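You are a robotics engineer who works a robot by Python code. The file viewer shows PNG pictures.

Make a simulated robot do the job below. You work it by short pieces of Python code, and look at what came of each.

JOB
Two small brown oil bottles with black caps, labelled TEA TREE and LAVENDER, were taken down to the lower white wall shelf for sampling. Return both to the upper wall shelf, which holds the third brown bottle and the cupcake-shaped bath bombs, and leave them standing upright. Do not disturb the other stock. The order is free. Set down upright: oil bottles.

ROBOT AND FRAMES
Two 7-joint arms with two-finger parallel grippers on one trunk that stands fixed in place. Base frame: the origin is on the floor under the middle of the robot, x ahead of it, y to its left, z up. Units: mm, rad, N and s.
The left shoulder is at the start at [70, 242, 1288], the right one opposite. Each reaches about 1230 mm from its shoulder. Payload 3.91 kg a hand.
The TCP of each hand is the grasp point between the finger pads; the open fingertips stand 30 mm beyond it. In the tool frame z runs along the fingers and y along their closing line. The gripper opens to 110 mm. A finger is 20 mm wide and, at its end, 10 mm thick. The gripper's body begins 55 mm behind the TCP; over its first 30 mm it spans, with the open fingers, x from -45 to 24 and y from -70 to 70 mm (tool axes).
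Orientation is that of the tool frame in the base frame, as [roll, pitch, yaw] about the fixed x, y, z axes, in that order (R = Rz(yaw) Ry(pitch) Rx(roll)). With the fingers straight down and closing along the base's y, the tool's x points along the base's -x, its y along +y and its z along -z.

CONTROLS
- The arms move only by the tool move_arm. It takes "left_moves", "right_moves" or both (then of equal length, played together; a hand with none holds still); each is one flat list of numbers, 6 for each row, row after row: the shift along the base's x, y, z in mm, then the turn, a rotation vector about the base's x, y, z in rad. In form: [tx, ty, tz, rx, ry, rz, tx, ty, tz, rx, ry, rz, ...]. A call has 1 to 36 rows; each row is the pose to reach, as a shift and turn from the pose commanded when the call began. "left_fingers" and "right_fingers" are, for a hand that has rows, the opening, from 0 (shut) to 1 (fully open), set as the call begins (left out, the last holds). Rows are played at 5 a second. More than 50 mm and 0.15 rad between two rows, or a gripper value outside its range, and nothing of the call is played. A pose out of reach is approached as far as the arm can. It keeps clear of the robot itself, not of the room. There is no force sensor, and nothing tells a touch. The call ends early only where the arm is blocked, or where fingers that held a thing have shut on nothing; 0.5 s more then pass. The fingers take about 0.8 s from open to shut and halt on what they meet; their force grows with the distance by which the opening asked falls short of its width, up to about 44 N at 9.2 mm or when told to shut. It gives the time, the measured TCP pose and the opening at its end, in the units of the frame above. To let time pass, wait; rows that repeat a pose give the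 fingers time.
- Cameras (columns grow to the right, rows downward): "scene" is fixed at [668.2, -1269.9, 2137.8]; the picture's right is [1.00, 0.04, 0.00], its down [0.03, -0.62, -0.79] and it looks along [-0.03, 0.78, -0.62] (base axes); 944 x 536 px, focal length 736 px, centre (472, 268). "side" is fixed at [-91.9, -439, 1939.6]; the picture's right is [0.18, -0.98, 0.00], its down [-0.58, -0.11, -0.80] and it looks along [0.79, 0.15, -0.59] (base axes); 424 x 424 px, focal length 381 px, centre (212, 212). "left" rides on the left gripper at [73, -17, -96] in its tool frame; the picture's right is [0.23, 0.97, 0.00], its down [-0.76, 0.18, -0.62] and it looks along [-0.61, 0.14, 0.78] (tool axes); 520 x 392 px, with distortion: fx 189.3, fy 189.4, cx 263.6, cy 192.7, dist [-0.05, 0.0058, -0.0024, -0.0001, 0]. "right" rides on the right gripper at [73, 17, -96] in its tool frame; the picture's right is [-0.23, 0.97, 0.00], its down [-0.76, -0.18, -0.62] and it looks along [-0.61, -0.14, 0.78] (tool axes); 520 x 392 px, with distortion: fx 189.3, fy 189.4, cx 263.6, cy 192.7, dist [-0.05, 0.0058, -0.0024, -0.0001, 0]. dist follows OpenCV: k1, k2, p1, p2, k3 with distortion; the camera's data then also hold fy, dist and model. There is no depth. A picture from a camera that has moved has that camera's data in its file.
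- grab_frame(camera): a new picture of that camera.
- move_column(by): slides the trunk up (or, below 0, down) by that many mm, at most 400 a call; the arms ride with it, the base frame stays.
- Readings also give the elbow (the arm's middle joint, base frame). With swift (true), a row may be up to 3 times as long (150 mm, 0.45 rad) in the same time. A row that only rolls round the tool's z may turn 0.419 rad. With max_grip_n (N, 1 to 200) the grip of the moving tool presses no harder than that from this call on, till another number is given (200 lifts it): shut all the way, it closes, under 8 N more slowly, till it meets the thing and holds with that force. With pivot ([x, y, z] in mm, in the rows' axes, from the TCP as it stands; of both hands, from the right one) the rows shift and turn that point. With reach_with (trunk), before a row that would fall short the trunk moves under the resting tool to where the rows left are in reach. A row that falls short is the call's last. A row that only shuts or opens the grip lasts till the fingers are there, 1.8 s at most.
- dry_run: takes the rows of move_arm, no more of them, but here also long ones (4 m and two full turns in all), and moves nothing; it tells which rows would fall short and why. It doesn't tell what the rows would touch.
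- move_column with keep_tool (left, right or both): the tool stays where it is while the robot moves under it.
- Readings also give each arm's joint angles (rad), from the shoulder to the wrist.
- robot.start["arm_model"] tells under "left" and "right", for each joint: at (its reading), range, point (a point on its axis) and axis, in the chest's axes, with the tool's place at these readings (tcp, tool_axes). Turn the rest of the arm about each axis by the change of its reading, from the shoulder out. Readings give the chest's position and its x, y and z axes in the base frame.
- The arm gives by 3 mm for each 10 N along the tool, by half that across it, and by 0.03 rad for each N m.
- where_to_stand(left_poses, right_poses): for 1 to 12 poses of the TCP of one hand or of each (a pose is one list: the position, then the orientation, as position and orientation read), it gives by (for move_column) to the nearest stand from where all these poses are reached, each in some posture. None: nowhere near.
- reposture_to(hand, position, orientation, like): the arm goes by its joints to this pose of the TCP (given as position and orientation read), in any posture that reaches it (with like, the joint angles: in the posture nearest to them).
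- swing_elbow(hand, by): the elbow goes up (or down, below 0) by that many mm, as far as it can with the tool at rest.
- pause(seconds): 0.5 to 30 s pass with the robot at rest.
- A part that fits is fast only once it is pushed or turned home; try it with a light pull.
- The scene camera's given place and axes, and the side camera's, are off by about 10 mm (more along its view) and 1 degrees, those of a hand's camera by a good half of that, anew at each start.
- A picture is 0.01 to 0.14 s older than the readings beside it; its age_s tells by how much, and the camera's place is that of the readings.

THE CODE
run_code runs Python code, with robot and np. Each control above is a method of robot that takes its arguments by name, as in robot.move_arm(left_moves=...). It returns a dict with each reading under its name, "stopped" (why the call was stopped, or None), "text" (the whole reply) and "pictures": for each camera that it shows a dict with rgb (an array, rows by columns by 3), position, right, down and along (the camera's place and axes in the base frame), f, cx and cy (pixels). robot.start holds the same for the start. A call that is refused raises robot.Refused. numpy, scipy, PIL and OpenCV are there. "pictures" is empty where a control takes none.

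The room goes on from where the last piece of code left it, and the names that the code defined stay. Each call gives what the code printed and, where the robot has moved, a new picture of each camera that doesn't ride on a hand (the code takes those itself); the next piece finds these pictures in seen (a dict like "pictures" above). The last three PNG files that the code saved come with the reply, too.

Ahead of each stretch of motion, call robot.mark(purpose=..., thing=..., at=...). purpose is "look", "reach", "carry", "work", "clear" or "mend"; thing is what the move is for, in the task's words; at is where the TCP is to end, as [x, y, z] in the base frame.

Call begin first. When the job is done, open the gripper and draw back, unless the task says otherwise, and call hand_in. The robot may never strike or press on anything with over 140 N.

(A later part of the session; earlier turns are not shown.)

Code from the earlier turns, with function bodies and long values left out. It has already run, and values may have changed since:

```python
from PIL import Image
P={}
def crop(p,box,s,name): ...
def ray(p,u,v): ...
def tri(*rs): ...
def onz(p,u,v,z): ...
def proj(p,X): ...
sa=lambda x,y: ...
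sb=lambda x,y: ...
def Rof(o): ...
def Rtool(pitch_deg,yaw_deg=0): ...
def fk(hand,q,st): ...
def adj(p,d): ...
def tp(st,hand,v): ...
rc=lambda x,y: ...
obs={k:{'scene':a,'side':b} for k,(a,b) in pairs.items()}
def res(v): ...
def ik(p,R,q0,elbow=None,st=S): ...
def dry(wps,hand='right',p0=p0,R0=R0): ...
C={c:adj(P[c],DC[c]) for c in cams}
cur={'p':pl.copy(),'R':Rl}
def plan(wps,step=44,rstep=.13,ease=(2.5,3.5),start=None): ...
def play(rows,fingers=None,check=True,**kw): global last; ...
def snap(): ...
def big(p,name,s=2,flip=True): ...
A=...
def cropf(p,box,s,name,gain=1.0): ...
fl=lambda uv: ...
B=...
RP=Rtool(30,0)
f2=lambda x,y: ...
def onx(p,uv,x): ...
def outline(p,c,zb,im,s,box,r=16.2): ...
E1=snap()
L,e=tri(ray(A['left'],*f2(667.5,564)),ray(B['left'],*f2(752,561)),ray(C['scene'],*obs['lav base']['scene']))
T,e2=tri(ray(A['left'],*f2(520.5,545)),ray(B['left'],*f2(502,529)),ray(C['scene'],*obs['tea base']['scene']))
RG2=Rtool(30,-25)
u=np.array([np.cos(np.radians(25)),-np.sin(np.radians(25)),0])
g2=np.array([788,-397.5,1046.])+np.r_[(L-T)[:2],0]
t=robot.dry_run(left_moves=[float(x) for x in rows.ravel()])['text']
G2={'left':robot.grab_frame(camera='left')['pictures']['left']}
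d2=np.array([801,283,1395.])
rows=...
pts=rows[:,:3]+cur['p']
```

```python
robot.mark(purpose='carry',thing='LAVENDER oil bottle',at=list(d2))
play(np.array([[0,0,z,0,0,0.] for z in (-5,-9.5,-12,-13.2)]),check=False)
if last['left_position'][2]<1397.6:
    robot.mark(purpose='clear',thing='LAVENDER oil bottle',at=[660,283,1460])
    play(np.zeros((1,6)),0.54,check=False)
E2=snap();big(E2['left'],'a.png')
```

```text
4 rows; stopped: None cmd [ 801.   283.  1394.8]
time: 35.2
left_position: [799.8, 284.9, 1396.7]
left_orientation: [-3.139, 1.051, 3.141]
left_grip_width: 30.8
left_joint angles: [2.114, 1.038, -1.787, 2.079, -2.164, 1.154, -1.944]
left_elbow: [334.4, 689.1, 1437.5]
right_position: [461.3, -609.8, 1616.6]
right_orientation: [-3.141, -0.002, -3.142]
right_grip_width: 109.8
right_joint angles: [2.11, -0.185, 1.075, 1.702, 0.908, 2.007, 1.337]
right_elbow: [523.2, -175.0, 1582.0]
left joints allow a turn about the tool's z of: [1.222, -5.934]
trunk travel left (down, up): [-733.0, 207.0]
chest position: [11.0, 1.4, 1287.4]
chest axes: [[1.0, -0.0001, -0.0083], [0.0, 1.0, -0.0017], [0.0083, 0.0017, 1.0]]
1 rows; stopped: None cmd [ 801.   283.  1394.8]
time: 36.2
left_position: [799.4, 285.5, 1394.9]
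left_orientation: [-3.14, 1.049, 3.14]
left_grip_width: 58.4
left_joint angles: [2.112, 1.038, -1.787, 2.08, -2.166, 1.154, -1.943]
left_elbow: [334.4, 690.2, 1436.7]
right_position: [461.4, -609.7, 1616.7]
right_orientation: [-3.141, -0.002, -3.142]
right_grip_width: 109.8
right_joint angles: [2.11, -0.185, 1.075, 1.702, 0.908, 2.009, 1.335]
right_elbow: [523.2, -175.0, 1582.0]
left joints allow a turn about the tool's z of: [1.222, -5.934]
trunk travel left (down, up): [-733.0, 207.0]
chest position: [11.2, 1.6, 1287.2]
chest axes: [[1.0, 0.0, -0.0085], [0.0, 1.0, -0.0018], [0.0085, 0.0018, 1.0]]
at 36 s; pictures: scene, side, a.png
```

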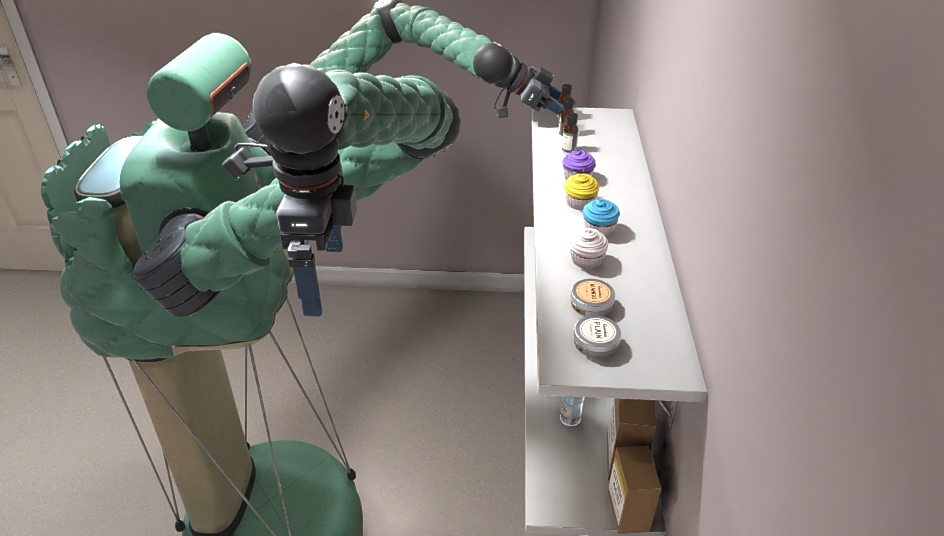

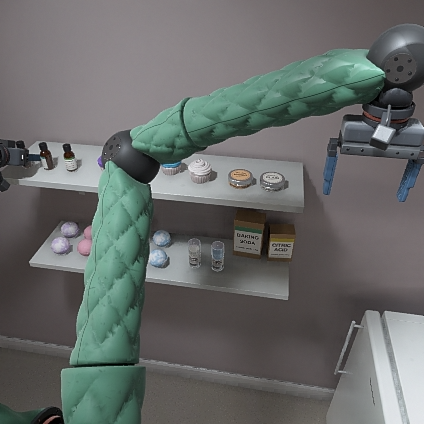

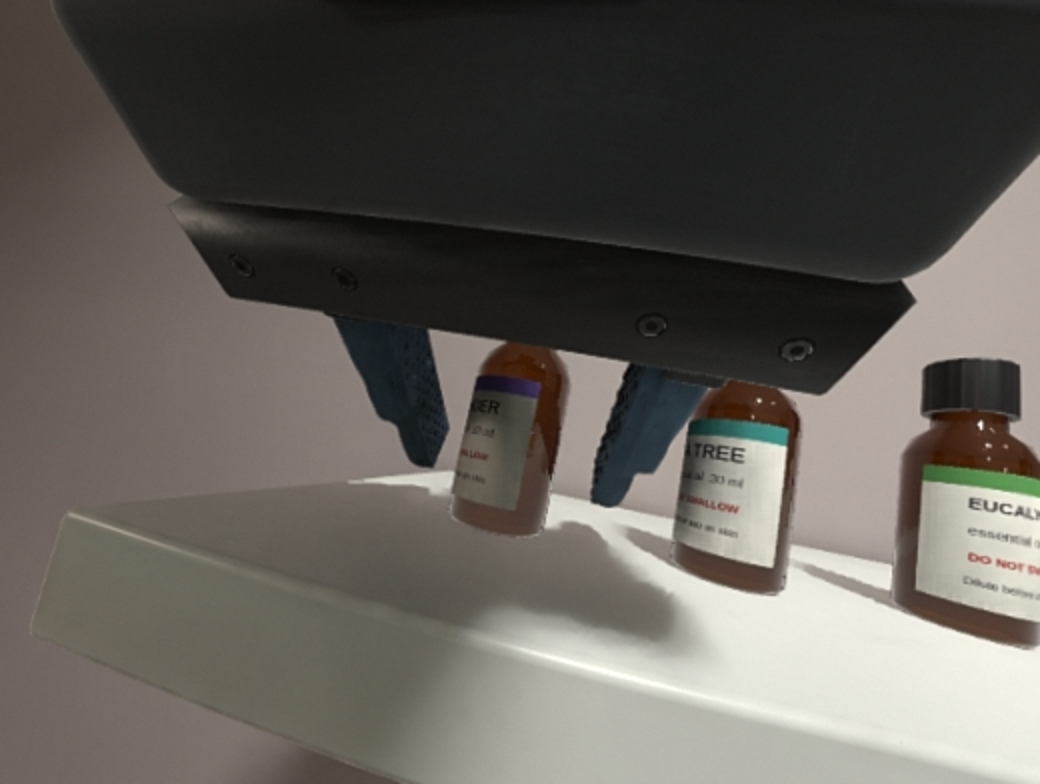

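```python
robot.mark(purpose='clear',thing='LAVENDER oil bottle',at=[660,283,1460])
play(plan([((660,283,1460),RP)]))
F=snap();big(F['left'],'a.png')
def pair(c,box,s,name):
    a=np.hstack([np.array(Image.fromarray(q[c]['rgb']).crop(box)) for q in (P,F)])
    Image.fromarray(a).resize((a.shape[1]*s,a.shape[0]*s),Image.BICUBIC).save(name)
pair('scene',(510,70,720,536),3,'b.png');pair('side',(0,120,320,310),3,'c.png')
```

```text
7 rows; stopped: None cmd [ 660.  283. 1460.]
time: 38.0
left_position: [658.7, 285.2, 1460.8]
left_orientation: [-3.14, 1.049, 3.14]
left_grip_width: 58.4
left_joint angles: [2.262, 1.15, -1.693, 2.297, -1.993, 1.337, -1.937]
left_elbow: [267.0, 721.2, 1445.4]
right_position: [461.6, -609.3, 1617.0]
right_orientation: [-3.141, -0.002, -3.142]
right_grip_width: 109.8
right_joint angles: [2.108, -0.185, 1.077, 1.7, 0.909, 2.009, 1.339]
right_elbow: [525.2, -176.2, 1577.4]
left joints allow a turn about the tool's z of: [1.047, -5.061]
trunk travel left (down, up): [-733.0, 207.0]
chest position: [9.4, 2.4, 1287.3]
chest axes: [[1.0, 0.0, -0.0077], [0.0, 1.0, -0.0019], [0.0077, 0.0019, 1.0]]
at 38 s; pictures: scene, side, a.png, b.png, c.png
```

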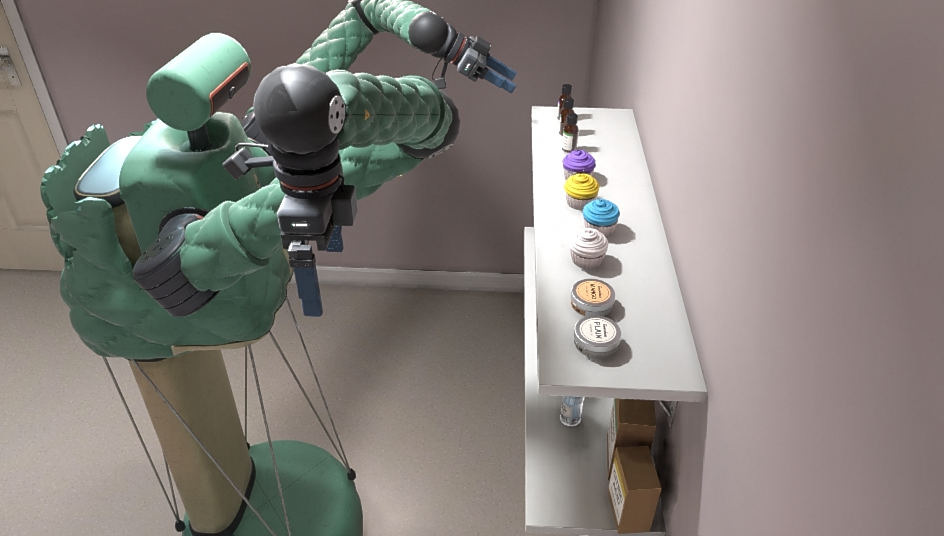

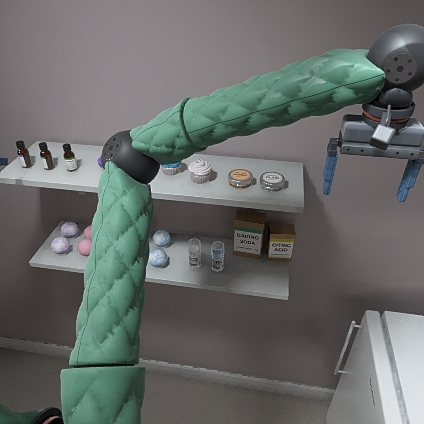

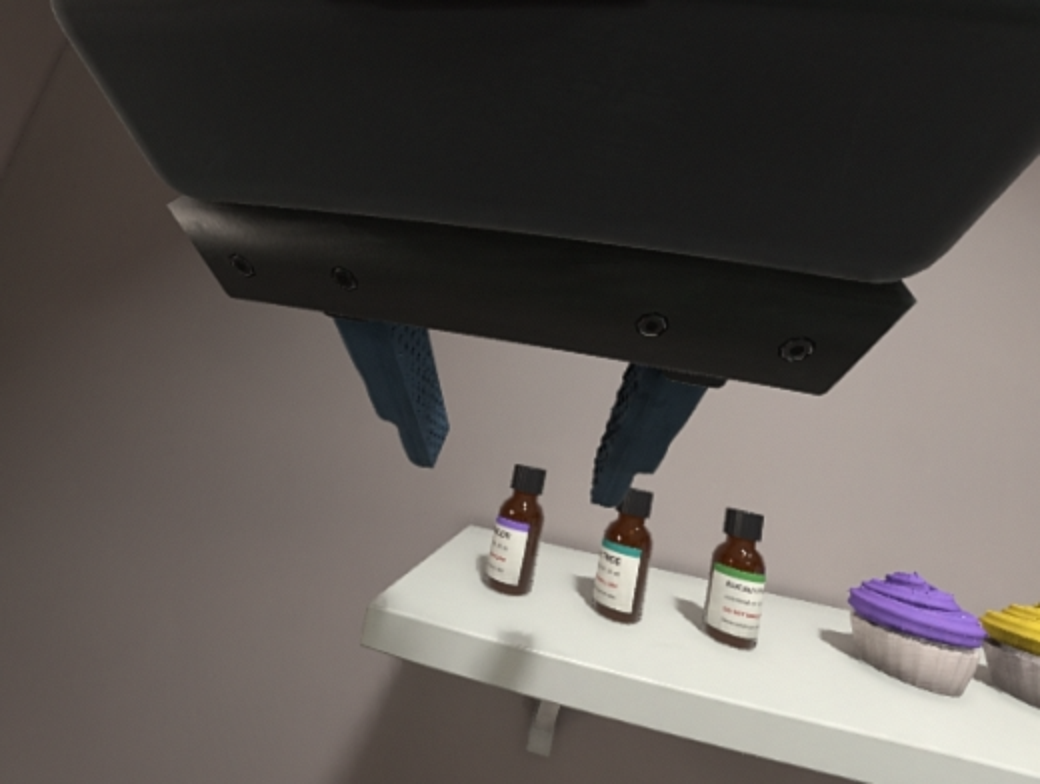

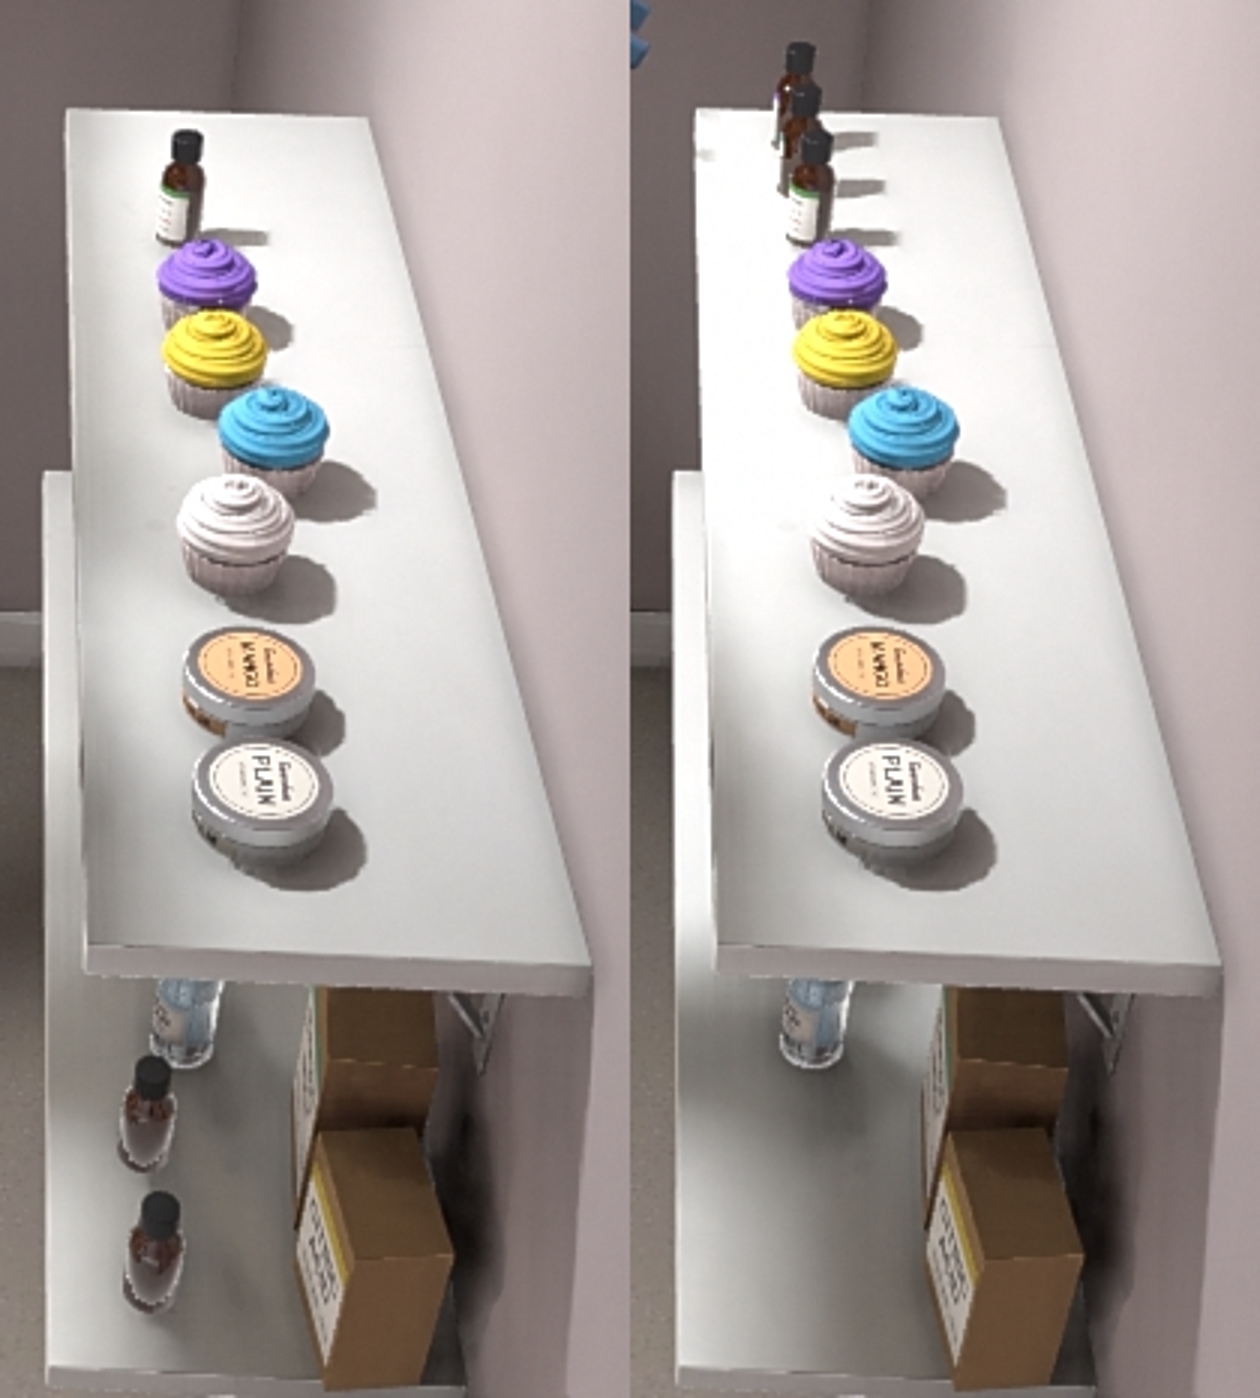

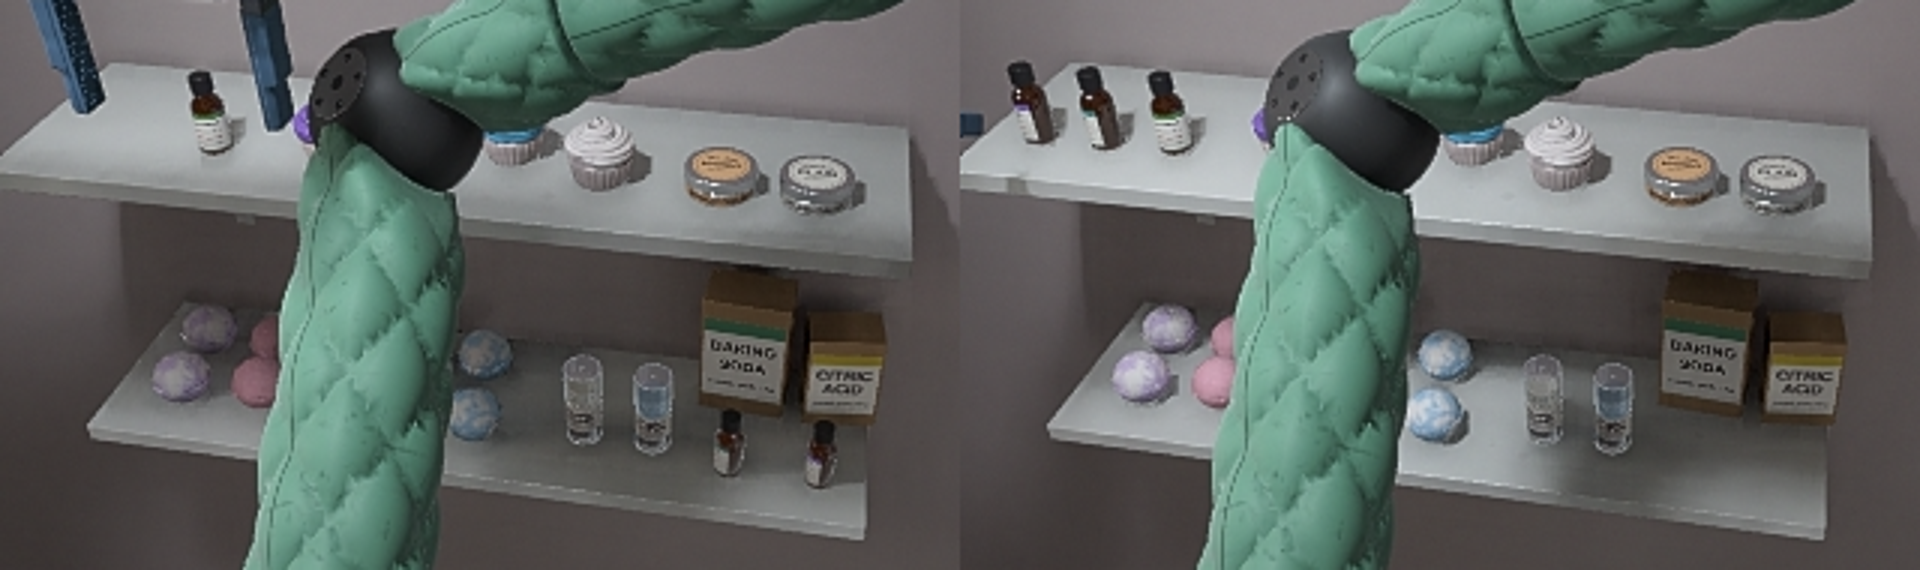

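Request:
hand_in()

```text
Handed in.
```

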